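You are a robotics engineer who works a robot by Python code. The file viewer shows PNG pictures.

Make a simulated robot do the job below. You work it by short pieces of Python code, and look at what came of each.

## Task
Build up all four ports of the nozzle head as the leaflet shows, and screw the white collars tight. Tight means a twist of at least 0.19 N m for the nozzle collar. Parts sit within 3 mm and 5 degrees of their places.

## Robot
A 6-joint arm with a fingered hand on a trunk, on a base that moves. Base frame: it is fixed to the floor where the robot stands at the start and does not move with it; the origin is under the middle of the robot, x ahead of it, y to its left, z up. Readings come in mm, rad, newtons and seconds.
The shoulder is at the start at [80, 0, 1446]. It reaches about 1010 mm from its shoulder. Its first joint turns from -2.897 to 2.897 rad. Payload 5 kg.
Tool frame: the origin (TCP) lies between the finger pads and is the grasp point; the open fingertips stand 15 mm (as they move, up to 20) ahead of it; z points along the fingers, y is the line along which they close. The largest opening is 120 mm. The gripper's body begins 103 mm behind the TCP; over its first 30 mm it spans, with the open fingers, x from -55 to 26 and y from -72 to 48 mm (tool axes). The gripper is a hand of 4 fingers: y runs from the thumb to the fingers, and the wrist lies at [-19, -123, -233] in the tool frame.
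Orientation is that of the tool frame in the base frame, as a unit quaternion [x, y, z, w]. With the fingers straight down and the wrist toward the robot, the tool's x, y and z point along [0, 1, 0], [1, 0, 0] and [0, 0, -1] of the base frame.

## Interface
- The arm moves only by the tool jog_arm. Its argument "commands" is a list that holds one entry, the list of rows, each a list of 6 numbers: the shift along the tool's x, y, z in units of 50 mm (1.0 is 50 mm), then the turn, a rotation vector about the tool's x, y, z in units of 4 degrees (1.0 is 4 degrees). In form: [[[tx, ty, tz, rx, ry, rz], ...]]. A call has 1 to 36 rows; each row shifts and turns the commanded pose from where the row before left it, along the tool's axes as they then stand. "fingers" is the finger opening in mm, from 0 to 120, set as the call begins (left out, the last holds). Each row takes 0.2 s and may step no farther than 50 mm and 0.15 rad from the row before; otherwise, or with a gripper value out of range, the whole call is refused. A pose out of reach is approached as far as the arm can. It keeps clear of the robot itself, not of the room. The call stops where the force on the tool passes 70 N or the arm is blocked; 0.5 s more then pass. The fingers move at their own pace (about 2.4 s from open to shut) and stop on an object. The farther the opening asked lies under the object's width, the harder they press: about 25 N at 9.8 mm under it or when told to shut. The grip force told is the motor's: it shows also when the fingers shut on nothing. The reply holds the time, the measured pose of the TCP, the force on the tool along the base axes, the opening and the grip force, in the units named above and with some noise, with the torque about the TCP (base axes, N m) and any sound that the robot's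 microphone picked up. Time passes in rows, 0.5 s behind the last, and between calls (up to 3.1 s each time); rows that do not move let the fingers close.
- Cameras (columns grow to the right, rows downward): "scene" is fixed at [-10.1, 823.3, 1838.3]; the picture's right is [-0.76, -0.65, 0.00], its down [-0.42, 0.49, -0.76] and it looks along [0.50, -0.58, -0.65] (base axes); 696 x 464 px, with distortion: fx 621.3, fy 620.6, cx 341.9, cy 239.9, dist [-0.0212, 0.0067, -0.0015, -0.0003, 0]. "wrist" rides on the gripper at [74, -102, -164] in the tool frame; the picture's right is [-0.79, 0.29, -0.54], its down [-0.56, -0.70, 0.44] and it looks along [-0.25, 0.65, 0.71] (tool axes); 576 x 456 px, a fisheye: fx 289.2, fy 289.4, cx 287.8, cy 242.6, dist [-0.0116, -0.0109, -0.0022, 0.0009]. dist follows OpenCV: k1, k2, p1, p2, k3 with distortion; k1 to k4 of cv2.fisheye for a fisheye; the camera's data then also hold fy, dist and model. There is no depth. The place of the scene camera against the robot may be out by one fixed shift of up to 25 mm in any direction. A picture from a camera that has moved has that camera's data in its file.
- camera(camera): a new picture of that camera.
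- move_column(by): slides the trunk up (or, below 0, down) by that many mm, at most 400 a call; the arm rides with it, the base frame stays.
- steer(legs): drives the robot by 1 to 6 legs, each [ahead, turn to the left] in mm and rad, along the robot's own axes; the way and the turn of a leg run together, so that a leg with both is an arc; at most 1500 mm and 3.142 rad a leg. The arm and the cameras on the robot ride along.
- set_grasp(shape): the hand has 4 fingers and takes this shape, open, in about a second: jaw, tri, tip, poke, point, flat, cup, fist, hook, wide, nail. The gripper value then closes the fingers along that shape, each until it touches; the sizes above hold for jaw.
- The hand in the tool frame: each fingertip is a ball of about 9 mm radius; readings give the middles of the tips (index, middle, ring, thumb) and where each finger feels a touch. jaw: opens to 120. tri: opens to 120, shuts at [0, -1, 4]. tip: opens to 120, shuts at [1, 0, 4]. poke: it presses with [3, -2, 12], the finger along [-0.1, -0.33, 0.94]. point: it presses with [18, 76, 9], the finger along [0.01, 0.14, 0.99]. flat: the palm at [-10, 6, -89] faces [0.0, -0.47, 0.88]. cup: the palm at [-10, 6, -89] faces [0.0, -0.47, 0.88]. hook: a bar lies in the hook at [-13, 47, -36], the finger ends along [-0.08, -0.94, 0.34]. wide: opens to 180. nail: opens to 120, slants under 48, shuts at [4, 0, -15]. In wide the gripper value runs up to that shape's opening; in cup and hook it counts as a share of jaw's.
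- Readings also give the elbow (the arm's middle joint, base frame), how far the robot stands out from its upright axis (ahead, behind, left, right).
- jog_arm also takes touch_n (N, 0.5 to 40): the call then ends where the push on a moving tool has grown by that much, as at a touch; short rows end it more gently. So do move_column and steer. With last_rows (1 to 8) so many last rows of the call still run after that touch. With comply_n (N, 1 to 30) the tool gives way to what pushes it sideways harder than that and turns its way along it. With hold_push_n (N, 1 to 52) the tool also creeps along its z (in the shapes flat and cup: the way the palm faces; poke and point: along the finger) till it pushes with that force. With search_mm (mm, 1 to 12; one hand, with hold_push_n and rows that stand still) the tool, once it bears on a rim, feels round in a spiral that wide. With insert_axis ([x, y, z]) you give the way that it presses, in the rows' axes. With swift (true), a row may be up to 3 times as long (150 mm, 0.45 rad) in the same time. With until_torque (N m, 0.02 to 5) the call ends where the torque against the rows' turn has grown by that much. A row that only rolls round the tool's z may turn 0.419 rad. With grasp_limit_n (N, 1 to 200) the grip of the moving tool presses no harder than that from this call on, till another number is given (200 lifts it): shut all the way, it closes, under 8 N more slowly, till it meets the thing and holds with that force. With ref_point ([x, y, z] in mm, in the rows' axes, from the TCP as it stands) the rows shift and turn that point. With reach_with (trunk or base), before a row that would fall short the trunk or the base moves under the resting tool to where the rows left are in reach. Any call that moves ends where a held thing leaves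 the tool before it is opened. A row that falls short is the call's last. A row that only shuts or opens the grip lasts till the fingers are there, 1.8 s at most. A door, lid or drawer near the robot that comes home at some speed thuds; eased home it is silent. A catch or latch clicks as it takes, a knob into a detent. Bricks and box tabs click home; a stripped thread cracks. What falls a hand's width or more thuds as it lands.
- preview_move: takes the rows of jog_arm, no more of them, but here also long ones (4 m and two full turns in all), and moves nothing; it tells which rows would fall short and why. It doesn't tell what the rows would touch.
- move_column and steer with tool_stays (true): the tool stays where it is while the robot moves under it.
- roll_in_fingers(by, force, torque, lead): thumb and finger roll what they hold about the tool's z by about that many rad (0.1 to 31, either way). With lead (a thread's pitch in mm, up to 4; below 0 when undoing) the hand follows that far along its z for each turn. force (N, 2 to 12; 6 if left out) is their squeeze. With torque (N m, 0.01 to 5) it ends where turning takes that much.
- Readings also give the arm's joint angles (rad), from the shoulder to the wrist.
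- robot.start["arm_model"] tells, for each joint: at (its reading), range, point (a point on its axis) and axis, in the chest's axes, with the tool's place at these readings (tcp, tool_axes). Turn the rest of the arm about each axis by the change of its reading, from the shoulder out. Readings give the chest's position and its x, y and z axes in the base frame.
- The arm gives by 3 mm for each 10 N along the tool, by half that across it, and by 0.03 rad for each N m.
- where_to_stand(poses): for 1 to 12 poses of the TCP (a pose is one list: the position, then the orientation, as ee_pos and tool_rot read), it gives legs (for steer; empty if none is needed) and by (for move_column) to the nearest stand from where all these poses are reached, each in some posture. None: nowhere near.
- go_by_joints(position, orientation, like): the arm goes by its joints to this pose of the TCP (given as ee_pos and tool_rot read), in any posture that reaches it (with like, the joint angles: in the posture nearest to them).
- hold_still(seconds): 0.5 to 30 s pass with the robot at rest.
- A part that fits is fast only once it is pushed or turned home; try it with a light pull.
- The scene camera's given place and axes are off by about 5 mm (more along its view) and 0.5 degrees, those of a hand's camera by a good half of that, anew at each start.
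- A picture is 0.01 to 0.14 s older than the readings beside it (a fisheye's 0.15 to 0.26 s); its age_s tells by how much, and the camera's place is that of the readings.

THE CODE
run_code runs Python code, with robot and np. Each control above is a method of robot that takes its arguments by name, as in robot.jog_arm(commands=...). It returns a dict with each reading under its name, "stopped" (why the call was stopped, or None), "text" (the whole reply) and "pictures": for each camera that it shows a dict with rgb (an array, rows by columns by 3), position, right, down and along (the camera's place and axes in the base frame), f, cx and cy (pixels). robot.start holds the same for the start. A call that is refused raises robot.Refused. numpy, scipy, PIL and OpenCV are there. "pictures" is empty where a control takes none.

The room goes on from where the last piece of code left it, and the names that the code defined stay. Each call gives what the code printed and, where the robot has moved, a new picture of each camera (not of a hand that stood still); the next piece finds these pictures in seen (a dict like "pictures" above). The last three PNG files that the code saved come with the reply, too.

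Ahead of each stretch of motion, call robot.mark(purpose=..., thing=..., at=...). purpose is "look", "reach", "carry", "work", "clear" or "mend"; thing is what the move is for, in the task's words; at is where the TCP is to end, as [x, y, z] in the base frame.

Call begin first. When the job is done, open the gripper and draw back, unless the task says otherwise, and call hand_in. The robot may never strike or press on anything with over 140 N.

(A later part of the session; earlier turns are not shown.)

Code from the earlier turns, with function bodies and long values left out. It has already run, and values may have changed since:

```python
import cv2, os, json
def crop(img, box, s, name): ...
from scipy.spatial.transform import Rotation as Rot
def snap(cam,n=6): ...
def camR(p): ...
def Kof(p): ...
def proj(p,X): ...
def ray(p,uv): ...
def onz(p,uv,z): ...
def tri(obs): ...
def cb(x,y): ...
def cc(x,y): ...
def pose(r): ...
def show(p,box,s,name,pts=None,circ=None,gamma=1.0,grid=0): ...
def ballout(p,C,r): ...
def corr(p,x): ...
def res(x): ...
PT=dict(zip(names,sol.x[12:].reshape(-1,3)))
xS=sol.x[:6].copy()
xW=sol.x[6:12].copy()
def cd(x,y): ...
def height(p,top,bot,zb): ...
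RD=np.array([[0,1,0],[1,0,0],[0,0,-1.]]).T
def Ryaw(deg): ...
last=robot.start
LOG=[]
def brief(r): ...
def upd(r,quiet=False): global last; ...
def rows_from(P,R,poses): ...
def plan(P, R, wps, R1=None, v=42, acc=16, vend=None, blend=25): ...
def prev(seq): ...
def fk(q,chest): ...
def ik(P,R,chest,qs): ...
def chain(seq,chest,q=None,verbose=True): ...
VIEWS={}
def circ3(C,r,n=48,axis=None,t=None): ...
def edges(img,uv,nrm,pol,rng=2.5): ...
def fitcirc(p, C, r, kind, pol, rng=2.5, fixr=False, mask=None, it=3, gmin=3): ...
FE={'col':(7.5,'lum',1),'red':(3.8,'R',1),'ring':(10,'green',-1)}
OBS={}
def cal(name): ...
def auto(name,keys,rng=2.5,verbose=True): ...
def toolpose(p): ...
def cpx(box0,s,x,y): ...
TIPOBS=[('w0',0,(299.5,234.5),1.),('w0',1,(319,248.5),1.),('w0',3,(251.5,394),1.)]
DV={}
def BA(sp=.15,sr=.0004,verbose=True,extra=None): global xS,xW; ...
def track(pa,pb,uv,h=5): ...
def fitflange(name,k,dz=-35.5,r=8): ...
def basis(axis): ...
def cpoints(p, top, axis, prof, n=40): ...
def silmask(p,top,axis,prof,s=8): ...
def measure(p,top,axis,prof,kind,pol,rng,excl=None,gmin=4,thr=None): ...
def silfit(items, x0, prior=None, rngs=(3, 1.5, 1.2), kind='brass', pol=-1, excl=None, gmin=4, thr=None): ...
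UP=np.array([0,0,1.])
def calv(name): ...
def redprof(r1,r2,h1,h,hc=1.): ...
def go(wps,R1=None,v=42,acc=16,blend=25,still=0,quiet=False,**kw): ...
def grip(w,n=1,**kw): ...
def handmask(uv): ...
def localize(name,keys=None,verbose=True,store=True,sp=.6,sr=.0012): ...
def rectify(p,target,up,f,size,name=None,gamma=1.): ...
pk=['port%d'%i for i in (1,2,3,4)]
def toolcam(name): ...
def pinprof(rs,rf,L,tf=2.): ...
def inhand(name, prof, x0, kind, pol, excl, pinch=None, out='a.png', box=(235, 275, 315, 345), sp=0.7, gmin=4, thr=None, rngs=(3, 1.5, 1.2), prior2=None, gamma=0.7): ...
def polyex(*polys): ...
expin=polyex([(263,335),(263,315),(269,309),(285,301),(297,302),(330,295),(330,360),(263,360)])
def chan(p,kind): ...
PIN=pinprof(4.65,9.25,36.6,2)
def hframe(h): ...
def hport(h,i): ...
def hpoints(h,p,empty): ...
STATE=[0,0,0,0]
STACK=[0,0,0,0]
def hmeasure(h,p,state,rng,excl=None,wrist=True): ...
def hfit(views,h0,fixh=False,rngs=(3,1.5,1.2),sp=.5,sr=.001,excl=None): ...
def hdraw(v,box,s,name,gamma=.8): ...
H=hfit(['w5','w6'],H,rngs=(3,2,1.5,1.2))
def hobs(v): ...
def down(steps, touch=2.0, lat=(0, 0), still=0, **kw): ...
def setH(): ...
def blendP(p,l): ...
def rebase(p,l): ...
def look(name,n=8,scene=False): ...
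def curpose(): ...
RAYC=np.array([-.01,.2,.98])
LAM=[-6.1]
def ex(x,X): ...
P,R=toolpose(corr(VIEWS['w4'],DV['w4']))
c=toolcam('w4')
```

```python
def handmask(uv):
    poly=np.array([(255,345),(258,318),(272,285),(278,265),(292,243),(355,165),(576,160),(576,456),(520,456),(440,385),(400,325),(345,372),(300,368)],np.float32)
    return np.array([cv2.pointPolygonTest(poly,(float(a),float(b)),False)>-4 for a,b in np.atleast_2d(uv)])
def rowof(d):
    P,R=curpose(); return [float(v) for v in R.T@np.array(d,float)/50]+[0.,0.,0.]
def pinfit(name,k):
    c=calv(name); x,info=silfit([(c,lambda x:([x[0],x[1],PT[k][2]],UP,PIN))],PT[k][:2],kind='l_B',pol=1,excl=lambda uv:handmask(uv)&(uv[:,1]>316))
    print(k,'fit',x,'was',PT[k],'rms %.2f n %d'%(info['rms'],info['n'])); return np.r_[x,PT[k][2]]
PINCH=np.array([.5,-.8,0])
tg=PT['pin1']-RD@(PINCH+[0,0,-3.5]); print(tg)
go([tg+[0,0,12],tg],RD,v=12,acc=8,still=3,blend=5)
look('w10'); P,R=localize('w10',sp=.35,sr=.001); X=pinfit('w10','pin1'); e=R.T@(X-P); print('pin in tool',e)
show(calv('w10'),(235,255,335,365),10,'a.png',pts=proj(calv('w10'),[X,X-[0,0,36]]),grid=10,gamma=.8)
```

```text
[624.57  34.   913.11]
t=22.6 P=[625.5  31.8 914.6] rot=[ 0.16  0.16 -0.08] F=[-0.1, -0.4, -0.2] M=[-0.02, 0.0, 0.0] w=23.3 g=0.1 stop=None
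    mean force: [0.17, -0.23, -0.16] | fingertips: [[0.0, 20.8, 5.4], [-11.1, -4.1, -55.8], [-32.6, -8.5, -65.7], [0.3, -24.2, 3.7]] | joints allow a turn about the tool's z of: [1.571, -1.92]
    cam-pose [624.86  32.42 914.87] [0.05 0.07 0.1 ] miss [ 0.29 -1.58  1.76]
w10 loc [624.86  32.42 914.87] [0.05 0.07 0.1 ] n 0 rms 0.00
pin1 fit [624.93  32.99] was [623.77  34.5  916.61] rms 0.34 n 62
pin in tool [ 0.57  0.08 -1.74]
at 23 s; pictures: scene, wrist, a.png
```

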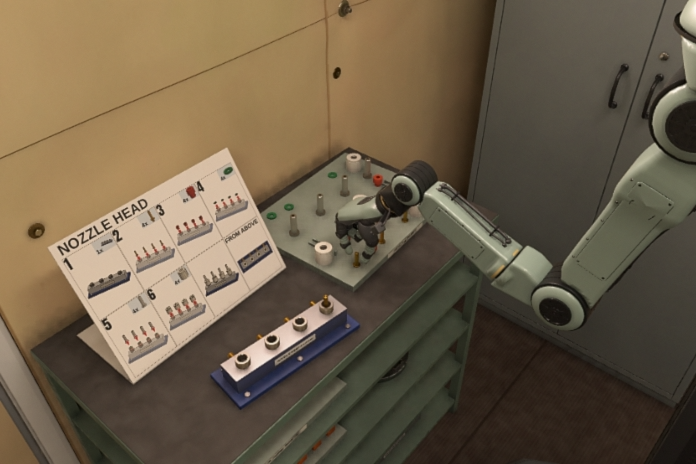

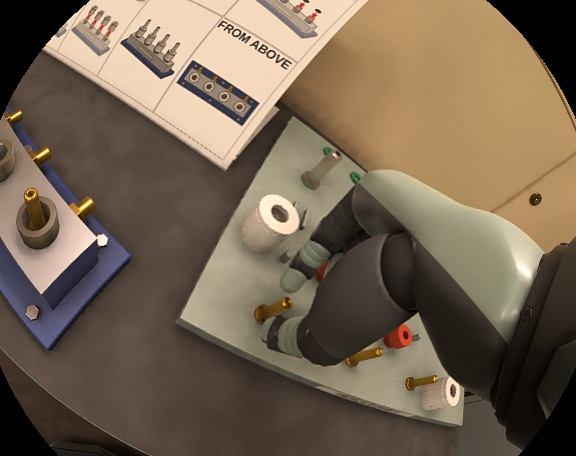

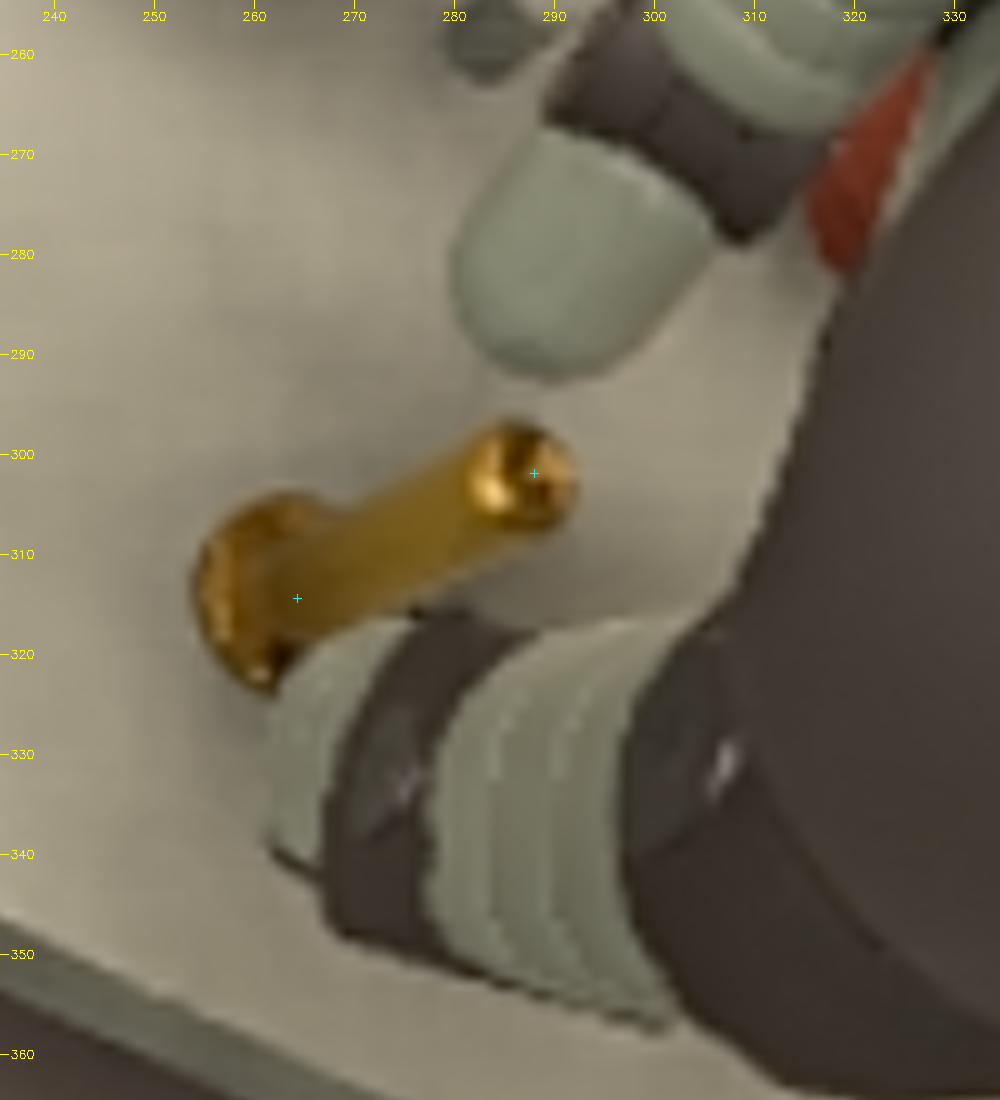

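```python
w=calv('w10')
for k in ['colA','red3','colC']: print(k,fitcirc(w,PT[k],*FE[k[:3]]),handmask(proj(w,PT[k])))
hfit(['w10'],H,fixh=True,sp=.4)
P,R=toolpose(corr(VIEWS['w10'],DV['w10'])); print('pin in tool (world pt)',R.T@(PT['pin1']-P), proj(calv('w10'),PT['pin1']))
c=toolcam('w10'); print(onz(c,(286.8,302.2),P[2]-PT['pin1'][2]))
```

```text
colA {'C': array([693.74,  67.12, 917.1 ]), 'r': np.float64(8.647152800487351), 'uv': array([279.73, 213.02]), 'rms': np.float64(0.21343004660245143), 'n': 48} [ True]
red3 {'C': array([ 671.81, -116.67,  905.11]), 'r': np.float64(4.9476058768011), 'uv': array([405.17, 334.55]), 'rms': np.float64(0.06852935970312025), 'n': 48} [ True]
colC {'C': array([ 630.49, -211.74,  917.11]), 'r': np.float64(8.47336142745514), 'uv': array([452.65, 390.3 ]), 'rms': np.float64(0.14419724650706028), 'n': 48} [ True]
Traceback (most recent call last):
  File "code36", line 4, in <module>
    hfit(['w10'],H,fixh=True,sp=.4)
    ~~~~^^^^^^^^^^^^^^^^^^^^^^^^^^^
  File "code26", line 45, in hfit
    ms=[hmeasure(h,cam(v,d),VIEWS[v].get('state',[0]*4),rng,excl) for v,d in zip(views,ds)]
        ~~~~~~~~^^^^^^^^^^^^^^^^^^^^^^^^^^^^^^^^^^^^^^^^^^^^^^^^^
  File "code26", line 39, in hmeasure
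    off,g=edges(chan(p,'lum'),uv[idx],n[idx],0,rng); k=g>6
          ~~~~~^^^^^^^^^^^^^^^^^^^^^^^^^^^^^^^^^^^^
  File "code10", line 15, in edges
    v=map_coordinates(img,[Q[...,1].ravel(),Q[...,0].ravel()],order=3,mode='nearest').reshape(len(uv),-1)
ValueError: cannot reshape array of size 0 into shape (0,newaxis)
at 23 s; pictures: none, as the robot has not moved
```

```python
def handmask(uv):
    poly=np.array([(258,345),(259,320),(273,285),(279,265),(292,243),(355,165),(576,160),(576,456),(520,456),(440,385),(398,318),(345,370),(300,366)],np.float32)
    return np.array([cv2.pointPolygonTest(poly,(float(a),float(b)),True)>-3 for a,b in np.atleast_2d(uv)])
P,R=localize('w10',sp=.35,sr=.001); print('pin in tool (world pt)',R.T@(PT['pin1']-P), proj(calv('w10'),PT['pin1']))
c=toolcam('w10'); print(onz(c,(286.8,302.2),P[2]-PT['pin1'][2]))
X=pinfit('w10','pin1')
```

```text
w10 loc [624.45  33.07 914.28] [0.07 0.11 0.12] n 1 rms 0.02
pin in tool (world pt) [ 1.43 -0.68 -2.32] [[287.11 301.86]]
[[ 1.57 -1.06 -2.32]]
pin1 fit [624.09  33.92] was [623.77  34.5  916.61] rms 0.28 n 59
at 23 s; pictures: none, as the robot has not moved
```

```python
upd(robot.jog_arm(commands=[[rowof([0,.8,-.8]),[0.]*6]],fingers=0,grasp_limit_n=10))
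look('w11'); P,R=localize('w11',sp=.35,sr=.001)
show(calv('w11'),(235,275,315,345),10,'a.png',pts=proj(calv('w11'),[PT['pin1'],PT['pin1']-[0,0,36]]),grid=10,gamma=.8)
print(R.T@(PT['pin1']-P))
```

```text
t=23.5 P=[624.   33.9 913.1] rot=[ 0.16  0.16 -0.08] F=[-0.4, 0.2, 0.8] M=[0.02, 0.02, 0.02] w=1.1 g=3.8 stop=None
    fingertips: [[2.3, 11.4, 6.1], [-11.1, -4.1, -55.8], [-32.6, -8.5, -65.7], [0.2, -14.6, 3.7]] | touch: [[0.4, 4.5, 6.2], -, -, [-0.4, -6.2, 4.4]] | joints allow a turn about the tool's z of: [1.571, -2.094]
w11 loc [624.33  34.36 913.57] [0.08 0.02 0.11] n 1 rms 0.02
[ 0.15 -0.57 -3.04]
at 23 s; pictures: scene, wrist, a.png
```

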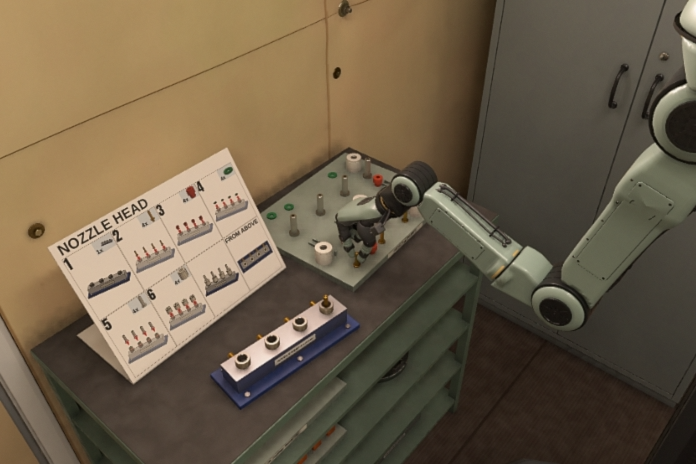

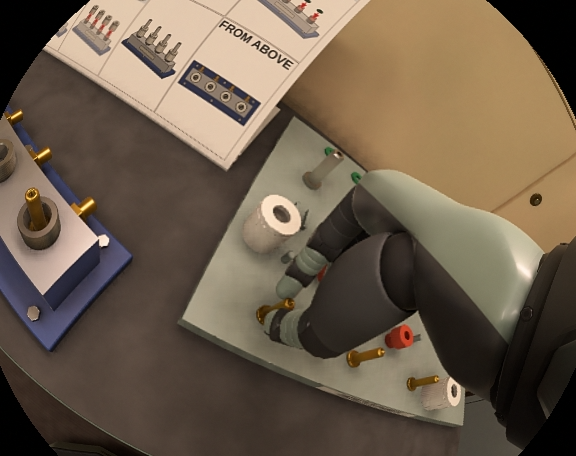

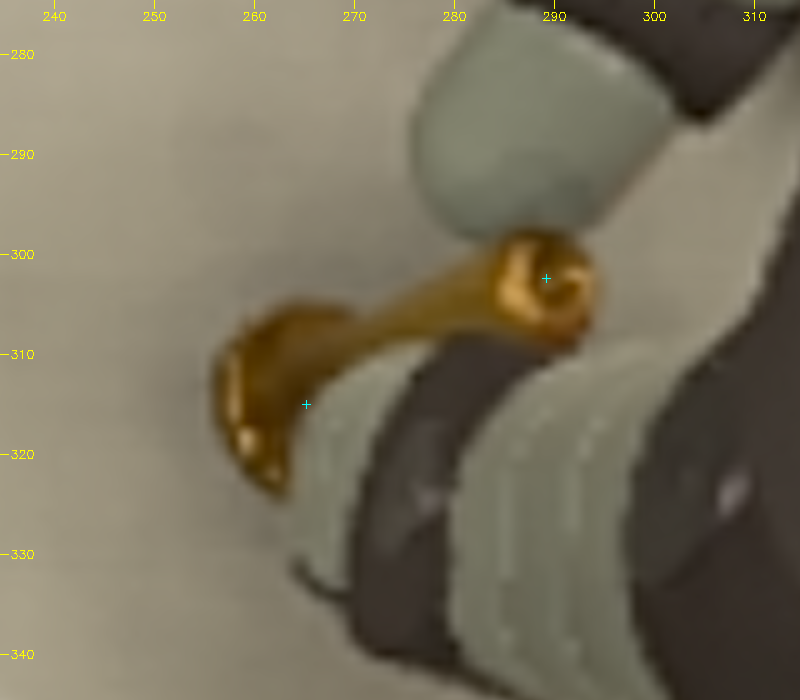

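```python
robot.mark(purpose='carry',thing='brass pin',at=[595,405,946])
P,R=curpose(); tg=hport(H,3)+[0,0,12]-RD@np.array([0,-.8,33.6])
STATE[0]=1; STACK[0]=21.5
go([P+[0,0,72],tg+[3,-25,16],tg],RD,still=3,blend=35,grasp_limit_n=5)
look('w12',scene=True); hfit(['w12'],H,fixh=True,sp=.35)
hdraw('w12',(200,260,420,440),6,'b.png')
show(calv('w12'),(225,275,315,355),10,'a.png',grid=10,gamma=.7)
```

```text
t=26.8 P=[596.7 403.3 970.8] rot=[ 0.16  0.16 -0.08] F=[-0.5, 0.2, -0.8] M=[0.02, -0.01, 0.01] w=3.7 g=5.0 stop=None
    mean force: [0.11, -0.28, -0.33] | fingertips: [[1.9, 10.6, 5.0], [-11.2, -4.6, -68.9], [-32.3, -6.1, -77.3], [0.1, -14.0, 2.4]] | touch: [[0.5, 3.3, 5.1], -, -, [-1.4, -6.3, 3.4]] | joints allow a turn about the tool's z of: [1.396, -2.443]
    cam-pose [596.14 404.23 971.79] [0.02 0.02 0.05] miss [ 0.61 -0.64 -0.51]
w12 pose [595.67 404.61 971.4 ] [0.03 0.05 0.07] d [-0.57  0.26 -0.11] n 231 med 0.12
at 27 s; pictures: scene, wrist, b.png, a.png
```

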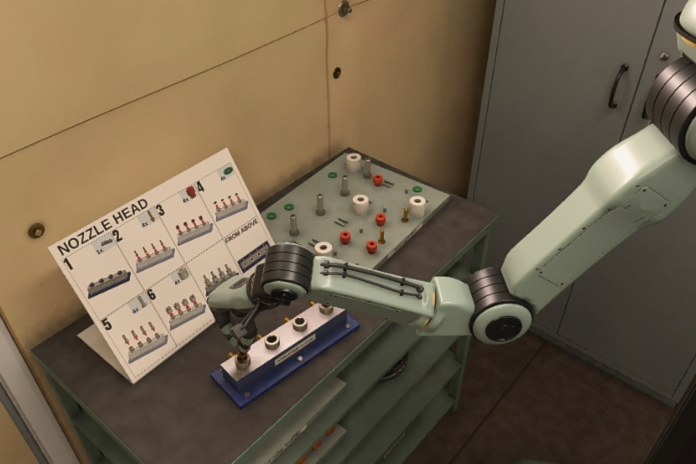

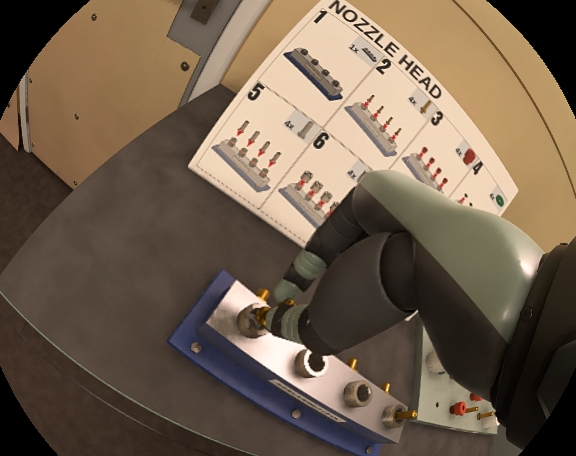

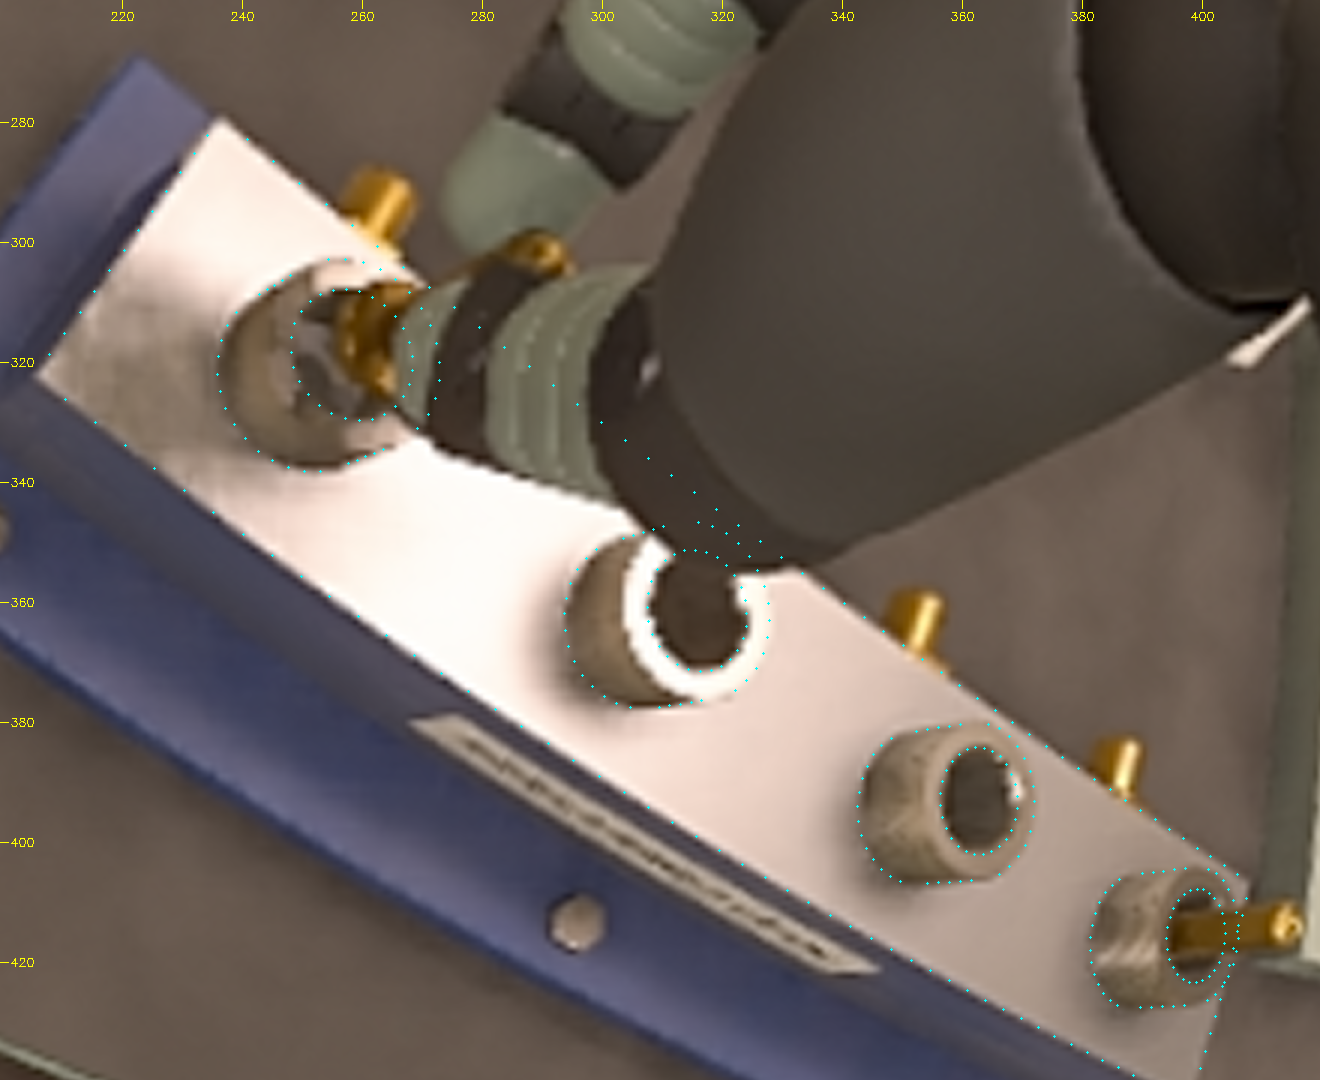

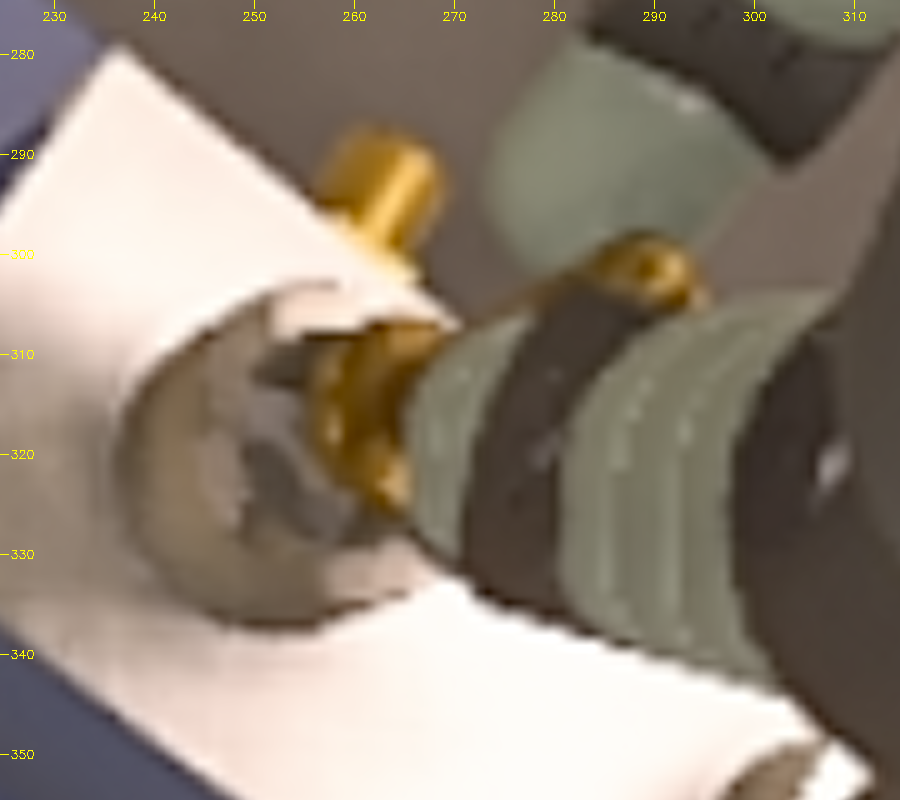

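```python
def pinch_now():
    t=np.array(last['fingertips']); import re
    l=[s for s in last['text'].split('\n') if s.startswith('touch')]
    m=(t[0]+t[3])/2
    if l:
        T=np.array([[float(a) for a in g.split(',')] for g in re.findall(r'\[([-\d., ]+)\]',l[0])])
        if len(T)==2: m=(m+T.mean(0))/2
    return m
def pin_in_hand(name,ztop):
    pc=pinch_now(); print('pinch',pc)
    r=inhand(name,PIN,np.array([0,-.5,ztop,0,-.04]),'l_B',1,expin,pinch=pc,gmin=2,sp=.5,prior2=lambda x:[(x[2]-ztop)/1.0],rngs=(2.5,1.5,1.2))
    return r[1]
bot=pin_in_hand('w12',-3.2)
P,R=toolpose(corr(VIEWS['w12'],DV['w12'])); print('flange - port',P+R@bot-hport(H,3))
```

```text
pinch [ 0.28 -1.6   3.98]
w12 top [ 0.26 -1.89 -2.91] bottom [-0.23 -2.33 33.69] lean deg [-0.77 -0.69] rms 0.47 n 41
flange - port [-1.43 -0.48 11.  ]
at 27 s; pictures: a.png
```

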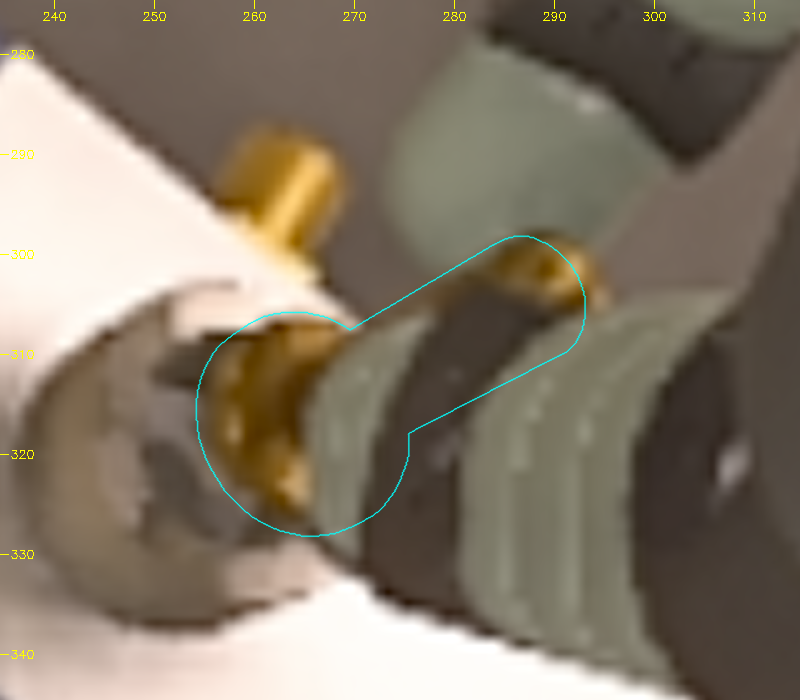

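```python
down([3,3]+[2.5]*6+[1.5]*6,touch=2,lat=(1.2,.9))
look('w13'); hfit(['w13'],H,fixh=True,sp=.35)
P,R=toolpose(corr(VIEWS['w13'],DV['w13'])); print('flange - port',P+R@bot-hport(H,3))
show(calv('w13'),(225,275,315,355),10,'a.png',grid=10,gamma=.7)
```

```text
t=30.4 P=[598.2 406.5 944.1] rot=[ 0.16  0.16 -0.08] F=[0.1, -0.1, 0.3] M=[-0.02, -0.02, 0.03] w=5.5 g=4.6 stop=stopped in row 14: the force on the tool changed by as much as was asked; the commanded pose now lies on the row's line, as far along as the tool got
    fingertips: [[2.9, 9.1, 4.4], [-11.2, -4.6, -68.9], [-33.0, -5.8, -76.2], [0.5, -14.7, 2.4]] | touch: [[0.3, 2.8, 5.1], -, -, [-0.2, -5.9, 3.4]] | joints allow a turn about the tool's z of: [1.222, -2.269] | stopped in row 14: the force on the tool changed by as much as was asked; the commanded pose now lies on the row's line, as far along as the tool got
    cam-pose [598.23 405.67 944.54] moved [  2.09   1.43 -27.26]
w13 pose [597.88 406.27 944.13] [0.1  0.08 0.08] d [-0.74  0.07 -0.09] n 197 med 0.14
flange - port [  0.76   1.22 -16.26]
at 30 s; pictures: scene, wrist, a.png
```

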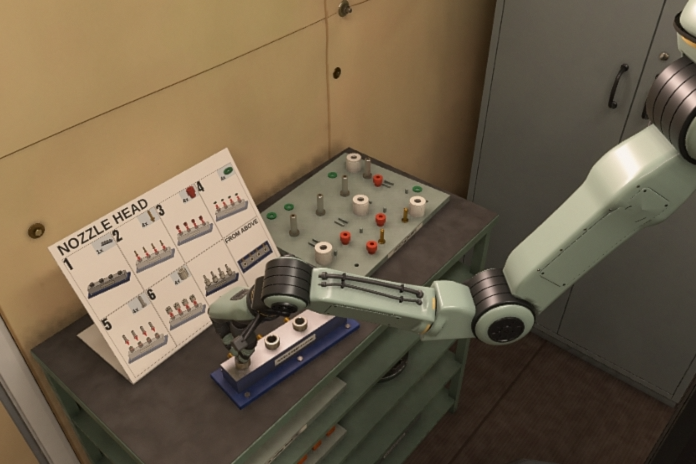

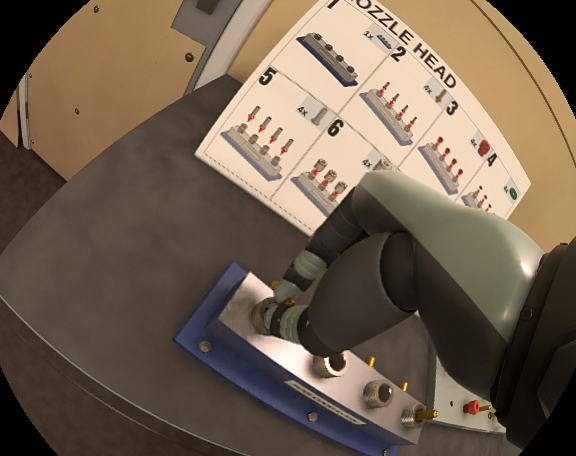

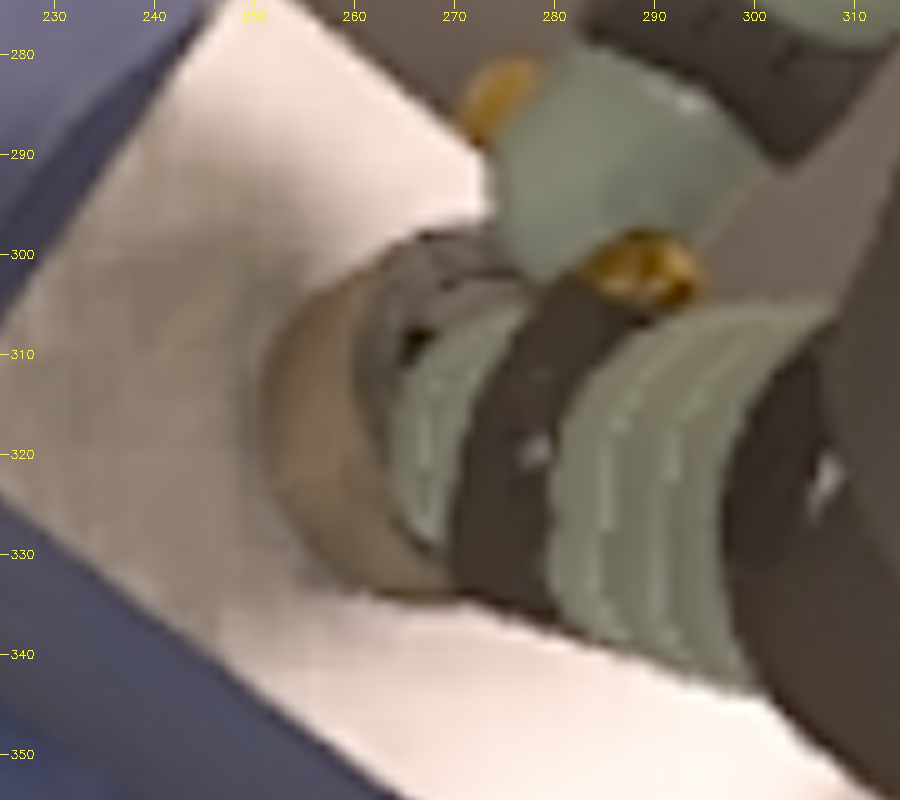

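```python
def release(thing,w=24):
    P,R=curpose(); robot.mark(purpose='clear',thing=thing,at=[float(v) for v in P+[0,0,30]])
    return grip(w,n=1)
def reach_pin(k,name):
    tg=PT[k]-RD@(PINCH+[0,0,-3.5]); robot.mark(purpose='reach',thing='brass pin',at=[float(v) for v in tg])
    P,R=curpose()
    go([P+[0,0,36],tg+[0,0,62],tg],RD,still=3,blend=24,acc=13)
    look(name,scene=True); P,R=localize(name,sp=.35,sr=.001); X=pinfit(name,k); e=R.T@(X-P); print('pin in tool',e,'by world point',R.T@(PT[k]-P))
    show(calv(name),(235,275,315,345),10,'a.png',pts=proj(calv(name),[X,X-[0,0,36]]),grid=10,gamma=.8)
    show(corr(VIEWS[name+'_s'],xS),(215,280,365,390),7,'b.png',grid=10,gamma=.8)
    return e
release('brass pin'); STATE[3]=1; STACK[3]=21.5
e=reach_pin('pin2','w14')
```

```text
t=32.1 P=[598.3 406.6 943.8] rot=[ 0.16  0.16 -0.08] F=[-0.7, -1.0, -0.1] M=[0.03, 0.04, -0.04] w=24.9 g=0.1 stop=None
    mean force: [-0.16, 0.02, 0.43] | fingertips: [[0.7, 21.2, 5.6], [-11.3, -4.7, -56.9], [-32.9, -7.6, -66.3], [0.2, -22.9, 3.4]] | joints allow a turn about the tool's z of: [1.222, -2.269]
t=36.2 P=[625.7 -67.8 911.7] rot=[ 0.16 -0.16 -0.32] F=[0.4, -0.2, 0.4] M=[-0.05, 0.0, 0.01] w=24.9 g=0.1 stop=None
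    mean force: [0.12, 0.17, 0.18] | fingertips: [[0.7, 21.2, 5.6], [-11.8, -3.8, -56.2], [-32.9, -7.6, -66.3], [-0.3, -22.7, 3.3]] | joints allow a turn about the tool's z of: [1.92, -1.92]
    cam-pose [624.9  -67.79 911.51] [-0.1  -0.29 -0.33] miss [-4.3  -2.03 -1.6 ]
w14 loc [624.91 -67.05 911.34] [-0.01 -0.28 -0.31] n 4 rms 0.04
pin2 fit [628.85 -65.87] was [628.4  -65.26 916.62] rms 0.47 n 63
pin in tool [ 1.2   3.96 -5.26] by world point [ 1.81  3.51 -5.26]
at 36 s; pictures: scene, wrist, a.png, b.png
```

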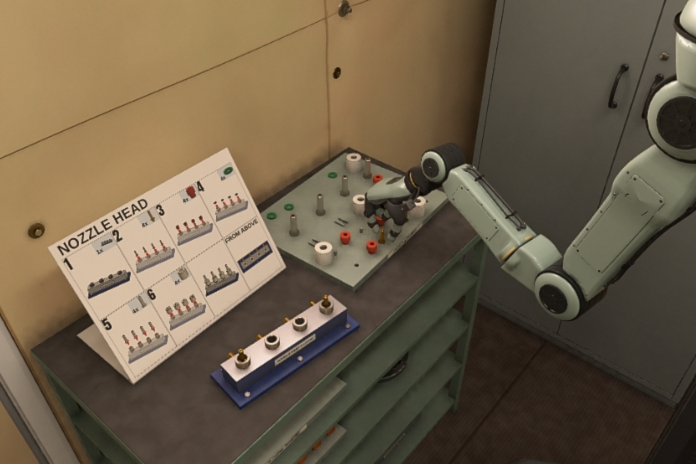

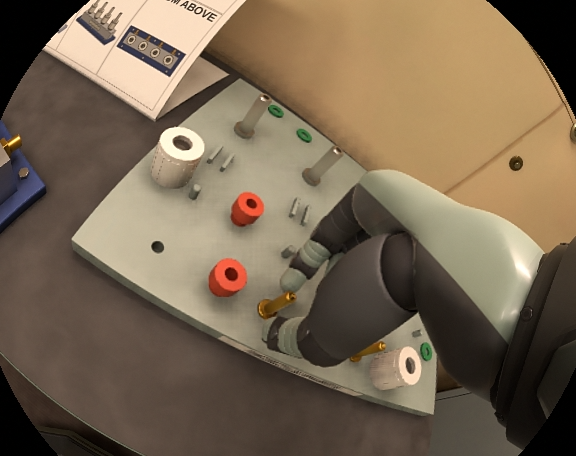

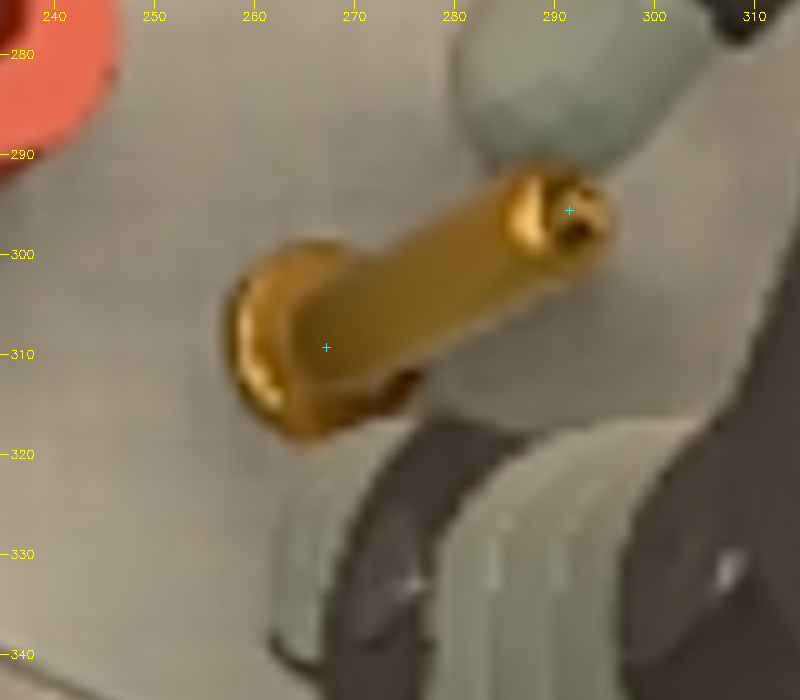

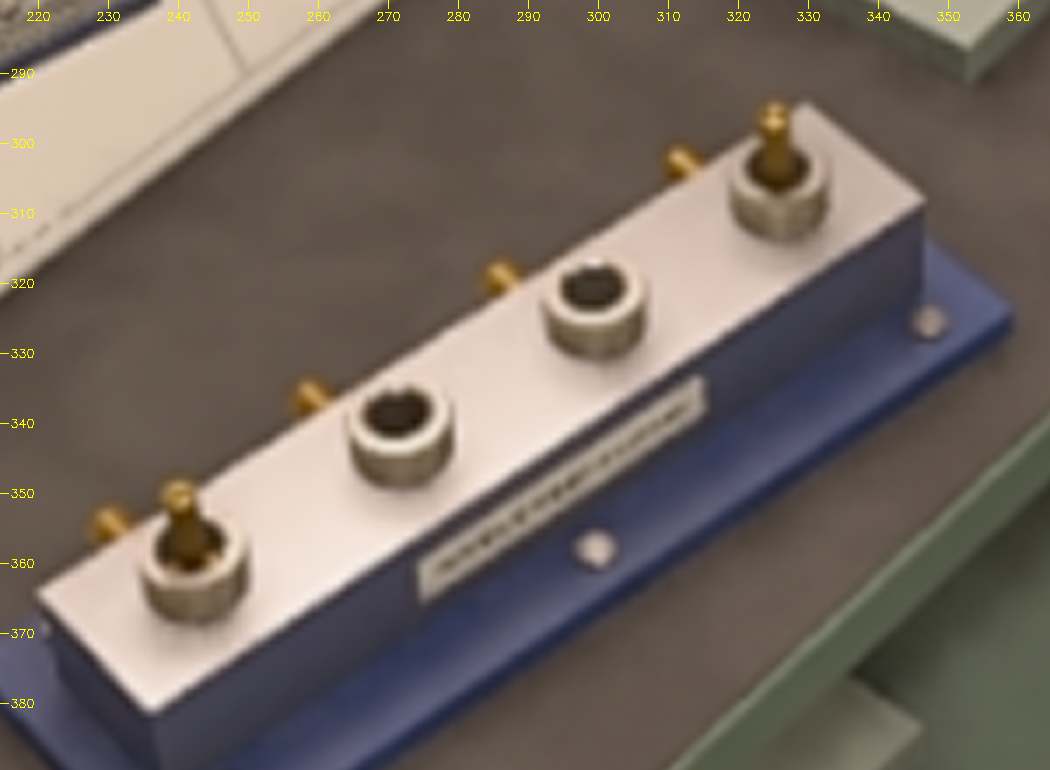

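```python
CMD={'P':np.array([626.3,-65.3,912.6]),'R':Rot.from_rotvec([-.08,0,-.2],degrees=True).as_matrix()@RD}
BIAS=np.array([-.9,0,.2])
def rv(R): return Rot.from_matrix(R@RD.T).as_rotvec(degrees=True)
def jog(poses,still=0,quiet=False,**kw):
    rows=rows_from(CMD['P'],CMD['R'],poses)+[[0.]*6]*still
    Pa=CMD['P'].copy(); r=upd(robot.jog_arm(commands=[rows],**kw),quiet); P,R=curpose()
    if poses:
        CMD['P'],CMD['R']=poses[-1][0].copy(),poses[-1][1].copy()
    if r['stopped'] or any(k in kw for k in('hold_push_n','search_mm','comply_n')):
        pts=np.array([Pa]+[p for p,_ in poses]); best=None
        for j in range(len(pts)-1):
            d=pts[j+1]-pts[j]; t=np.clip((P-BIAS-pts[j])@d/max(d@d,1e-9),0,1); q=pts[j]+t*d; e=np.linalg.norm(P-BIAS-q)
            if best is None or e<best[0]: best=(e,q,poses[j][1])
        if best is not None and best[0]<3.5 and 'search_mm' not in kw: CMD['P']=best[1]; CMD['R']=best[2] if 'until_torque' not in kw else R
        else: CMD['P']=P-BIAS
        if 'hold_push_n' in kw: CMD['P'][2]=P[2]-BIAS[2]
    if not quiet: print('    pose',P,rv(R),'minus cmd',P-CMD['P'])
    return r
def go(wps,R1=None,v=42,acc=14,blend=25,still=0,**kw):
    wps=np.atleast_2d(np.array(wps,float))-BIAS
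    return jog(plan(CMD['P'],CMD['R'],wps,R1,v,acc,blend=blend),still,**kw)
def nudge(d,n=1,still=0,R1=None,**kw):
    d=np.array(d,float); R1=CMD['R'] if R1 is None else R1; w=Rot.from_matrix(R1@CMD['R'].T).as_rotvec()
    return jog([(CMD['P']+d*(i+1)/n,Rot.from_rotvec(w*(i+1)/n).as_matrix()@CMD['R']) for i in range(n)],still,**kw)
def down(steps,touch=2.,lat=(0,0),still=0,nlat=2,**kw):
    P=CMD['P'].copy(); poses=[]
    for i,s in enumerate(steps):
        P=P+[0,0,-s]
        if i<nlat: P[:2]+=np.array(lat)/nlat
        poses.append((P.copy(),CMD['R']))
    if touch: kw['touch_n']=touch
    return jog(poses,still,**kw)
def grip(w,n=1,**kw): return jog([],n,fingers=w,**kw)
s=corr(VIEWS['w14_s'],xS); print(proj(s,[hport(H,3)+[0,0,21.5],hport(H,0)+[0,0,21.5]]))
e=np.array([1.5,3.6,-5.3]); d=RD@(e-PINCH-[0,0,-3.5]); print(d)
nudge(d+[.4,0,0],n=2,R1=RD,still=2)
look('w15'); P,R=localize('w15',sp=.35,sr=.001); X=pinfit('w15','pin2'); print('pin in tool',R.T@(X-P),R.T@(PT['pin2']-P))
```

```text
[[240.42 350.21]
 [325.45 296.21]]
[4.4 1.  1.8]
t=37.1 P=[630.5 -65.1 913.8] rot=[ 0.16 -0.16 -0.32] F=[-0.5, -0.1, -0.6] M=[0.02, -0.01, -0.01] w=24.9 g=0.1 stop=None
    mean force: [0.09, -0.45, 0.1] | fingertips: [[0.7, 21.2, 5.6], [-11.8, -3.8, -56.2], [-32.9, -7.6, -66.3], [-0.3, -22.7, 3.3]] | joints allow a turn about the tool's z of: [1.92, -1.92]
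    pose [630.4  -65.01 913.94] [-0.02 -0.3  -0.34] minus cmd [-0.7  -0.71 -0.46]
w15 loc [629.8  -65.31 913.76] [-0.   -0.28 -0.35] n 4 rms 0.06
pin2 fit [628.87 -65.95] was [628.4  -65.26 916.62] rms 0.26 n 57
pin in tool [-0.65 -0.91 -2.87] [ 0.05 -1.39 -2.87]
at 37 s; pictures: scene, wrist
```

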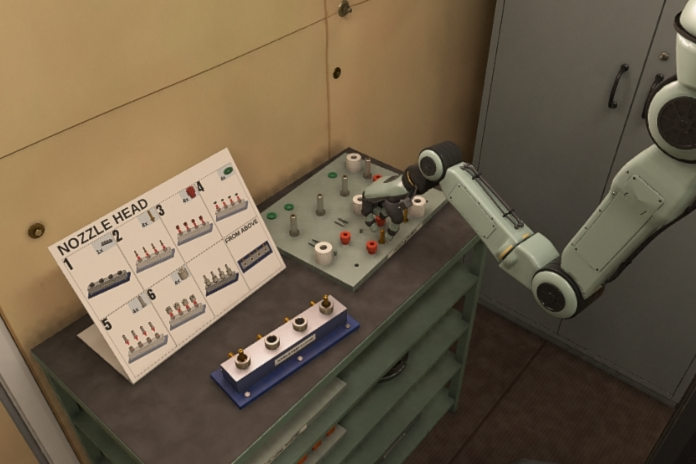

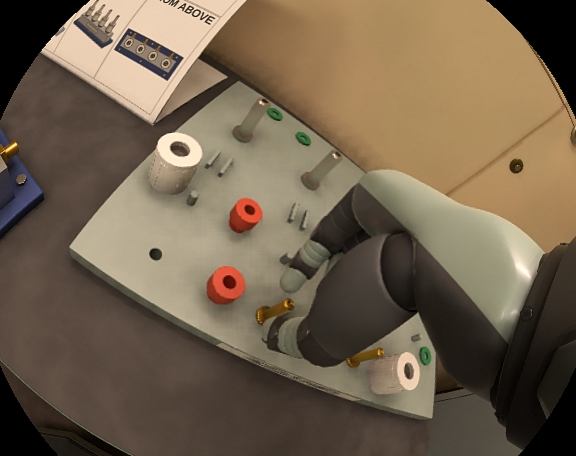

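```python
def carry_pin(i,name):
    tg=hport(H,i)+[0,0,13]-RD@np.array([-.5,-1.8,33.5]); robot.mark(purpose='carry',thing='brass pin',at=[float(v) for v in tg-[0,0,28]])
    P,R=curpose()
    go([P+[0,0,84],tg+[0,0,26],tg],RD,still=3,blend=30)
    look(name,scene=True); hfit([name],H,fixh=True,sp=.35)
def pin_err(name,i,ztop):
    bot=pin_in_hand(name,ztop); P,R=toolpose(corr(VIEWS[name],DV[name])); e=P+R@bot-hport(H,i); print('flange - port',e); return e
grip(0,grasp_limit_n=5)
look('w16'); show(calv('w16'),(235,275,315,345),10,'b.png',grid=10,gamma=.8)
assert last['gripper_force']>2 and 'touch' in last
carry_pin(2,'w17'); e=pin_err('w17',2,-2.9)
show(corr(VIEWS['w17_s'],xS),(240,300,305,360),14,'c.png',grid=10,gamma=.7)
```

```text
t=38.8 P=[630.7 -65.1 913.7] rot=[ 0.16 -0.16 -0.32] F=[-1.1, 0.6, 0.4] M=[0.01, 0.03, -0.02] w=4.1 g=5.4 stop=None
    mean force: [0.05, 0.06, 0.17] | fingertips: [[2.0, 9.5, 4.7], [-11.2, -4.9, -62.4], [-32.5, -8.6, -71.8], [0.3, -14.1, 2.3]] | touch: [[-0.6, 2.5, 4.6], -, -, [-0.9, -6.2, 3.2]] | joints allow a turn about the tool's z of: [1.92, -1.92]
    pose [630.61 -64.94 913.91] [-0.02 -0.32 -0.34] minus cmd [-0.49 -0.64 -0.49]
t=42.6 P=[589.1 336.9 969.8] rot=[0.16 0.   0.  ] F=[0.5, -0.2, -0.3] M=[-0.03, -0.01, 0.0] w=3.8 g=5.4 stop=None
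    mean force: [-0.11, 0.08, -0.16] | fingertips: [[2.0, 9.5, 4.7], [-11.3, -3.0, -66.1], [-32.6, -5.4, -76.5], [0.3, -14.1, 2.3]] | touch: [[0.6, 2.4, 4.6], -, -, [-1.3, -6.1, 3.8]] | joints allow a turn about the tool's z of: [1.047, -2.793]
    pose [589.46 337.31 970.63] [ 0.18 -0.1   0.12] minus cmd [ 1.59 -0.62 -2.38]
w17 pose [589.45 338.45 971.53] [ 0.19 -0.11  0.14] d [-0.38 -0.97 -0.95] n 214 med 0.13
pinch [ 0.4  -2.07  3.85]
w17 top [-0.99 -1.69 -4.08] bottom [-0.65 -3.34 32.48] lean deg [ 0.53 -2.59] rms 0.57 n 38
flange - port [ 1.01  0.47 12.34]
at 43 s; pictures: scene, wrist, b.png, a.png, c.png
```

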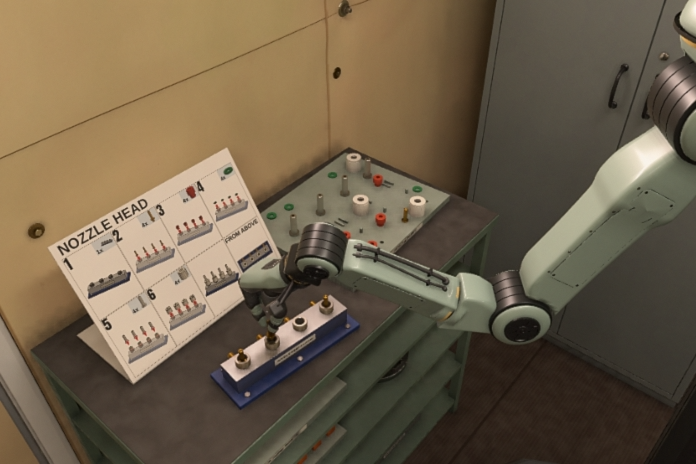

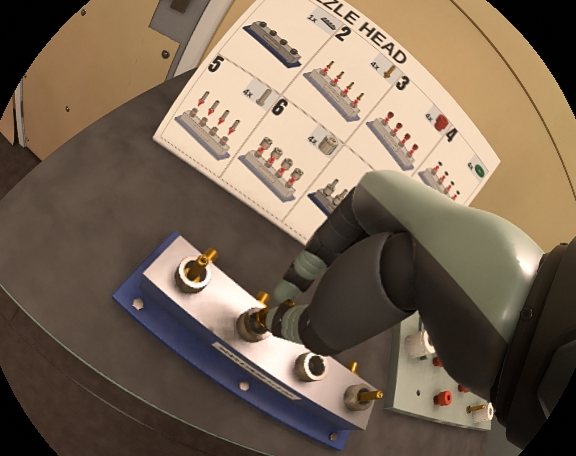

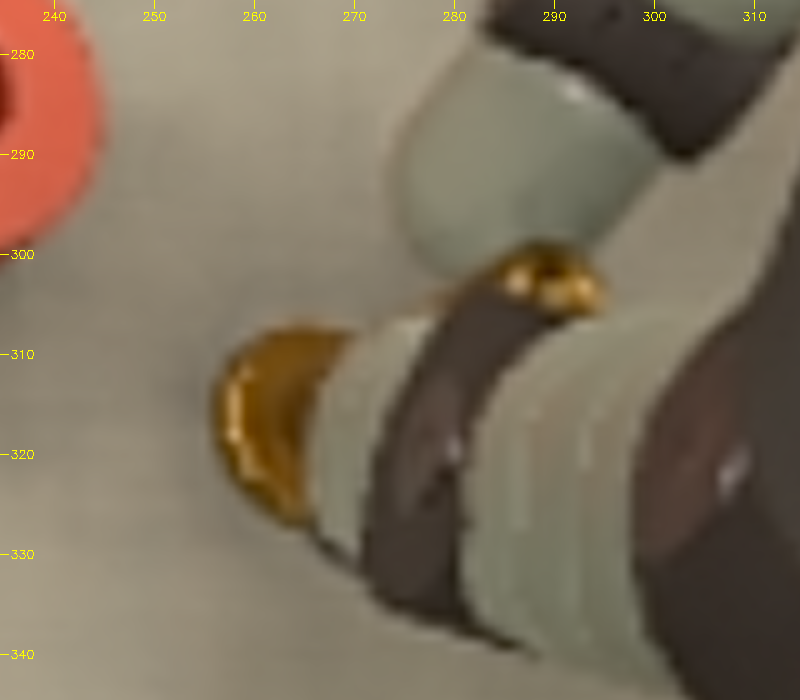

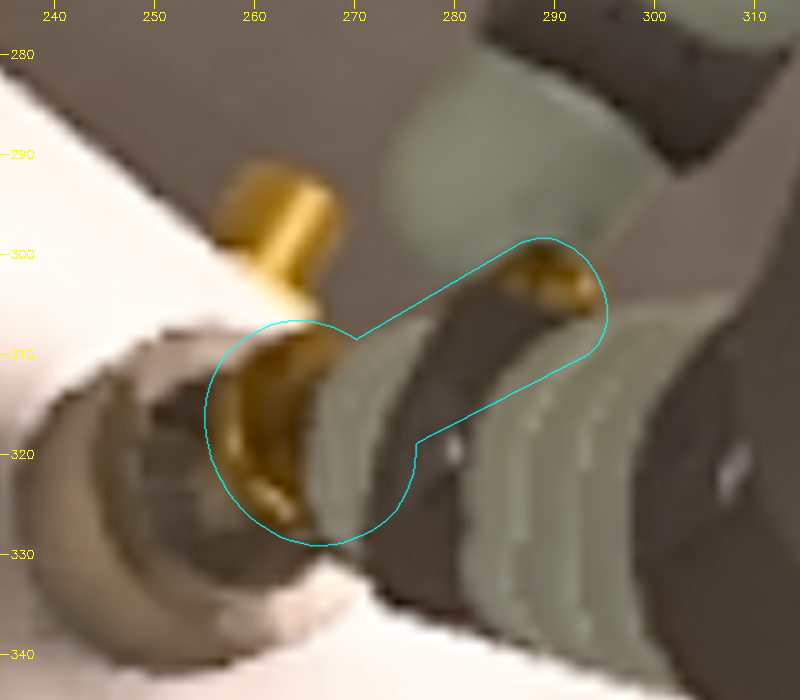

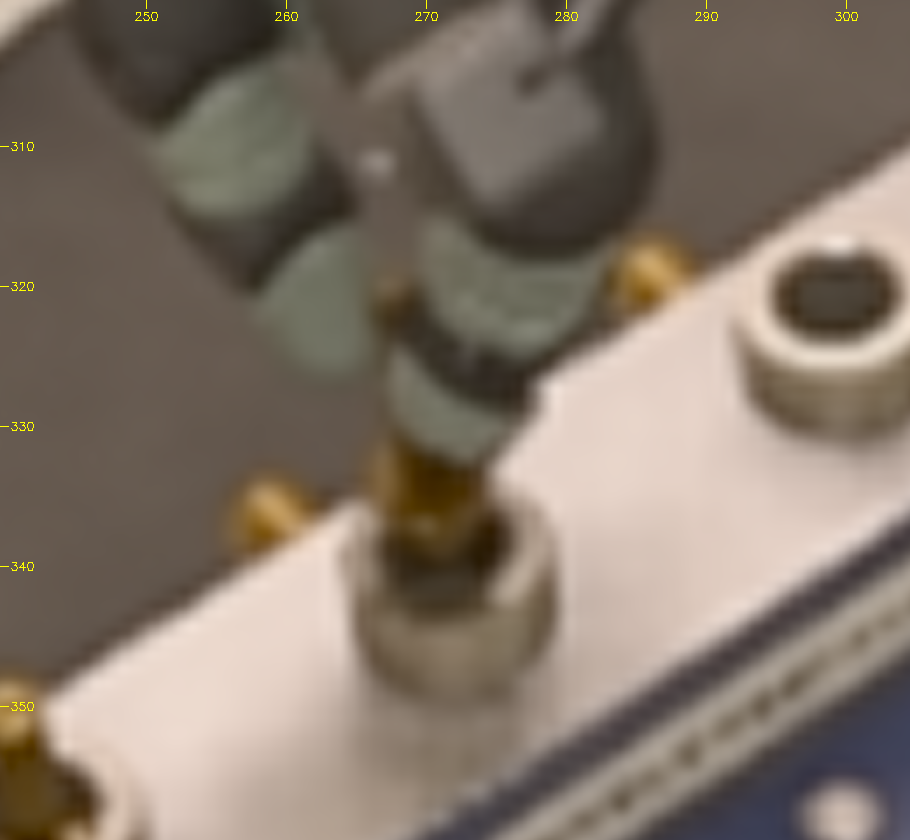

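```python
def insert_pin(i,e,name):
    down([3,3,3]+[2.5]*5+[1.5]*7,touch=2,lat=-e[:2])
    look(name); hfit([name],H,fixh=True,sp=.35)
    P,R=toolpose(corr(VIEWS[name],DV[name])); print('TCP - port',P-hport(H,i))
    show(calv(name),(225,275,315,355),10,'a.png',grid=10,gamma=.7)
insert_pin(2,np.array([1.2,.8]),'w18')
```

```text
t=46.0 P=[586.9 335.9 944.9] rot=[0.16 0.   0.  ] F=[0.6, 0.3, 0.5] M=[0.04, 0.0, -0.01] w=4.2 g=4.5 stop=stopped in row 14: the force on the tool changed by as much as was asked; the commanded pose now lies on the row's line, as far along as the tool got
    fingertips: [[2.0, 9.5, 4.7], [-11.3, -3.0, -66.1], [-32.6, -5.4, -76.5], [-0.5, -13.6, 3.1]] | touch: [[1.7, 3.2, 5.3], -, -, [-0.6, -5.1, 3.8]] | joints allow a turn about the tool's z of: [1.396, -2.793] | stopped in row 14: the force on the tool changed by as much as was asked; the commanded pose now lies on the row's line, as far along as the tool got
    pose [587.53 337.58 945.87] [ 0.21 -0.18  0.11] minus cmd [0.86 0.45 0.2 ]
w18 pose [587.46 338.   945.76] [ 0.24 -0.18  0.14] d [-0.28 -0.07 -0.08] n 172 med 0.13
TCP - port [ 2.3   0.57 19.05]
at 46 s; pictures: scene, wrist, a.png
```

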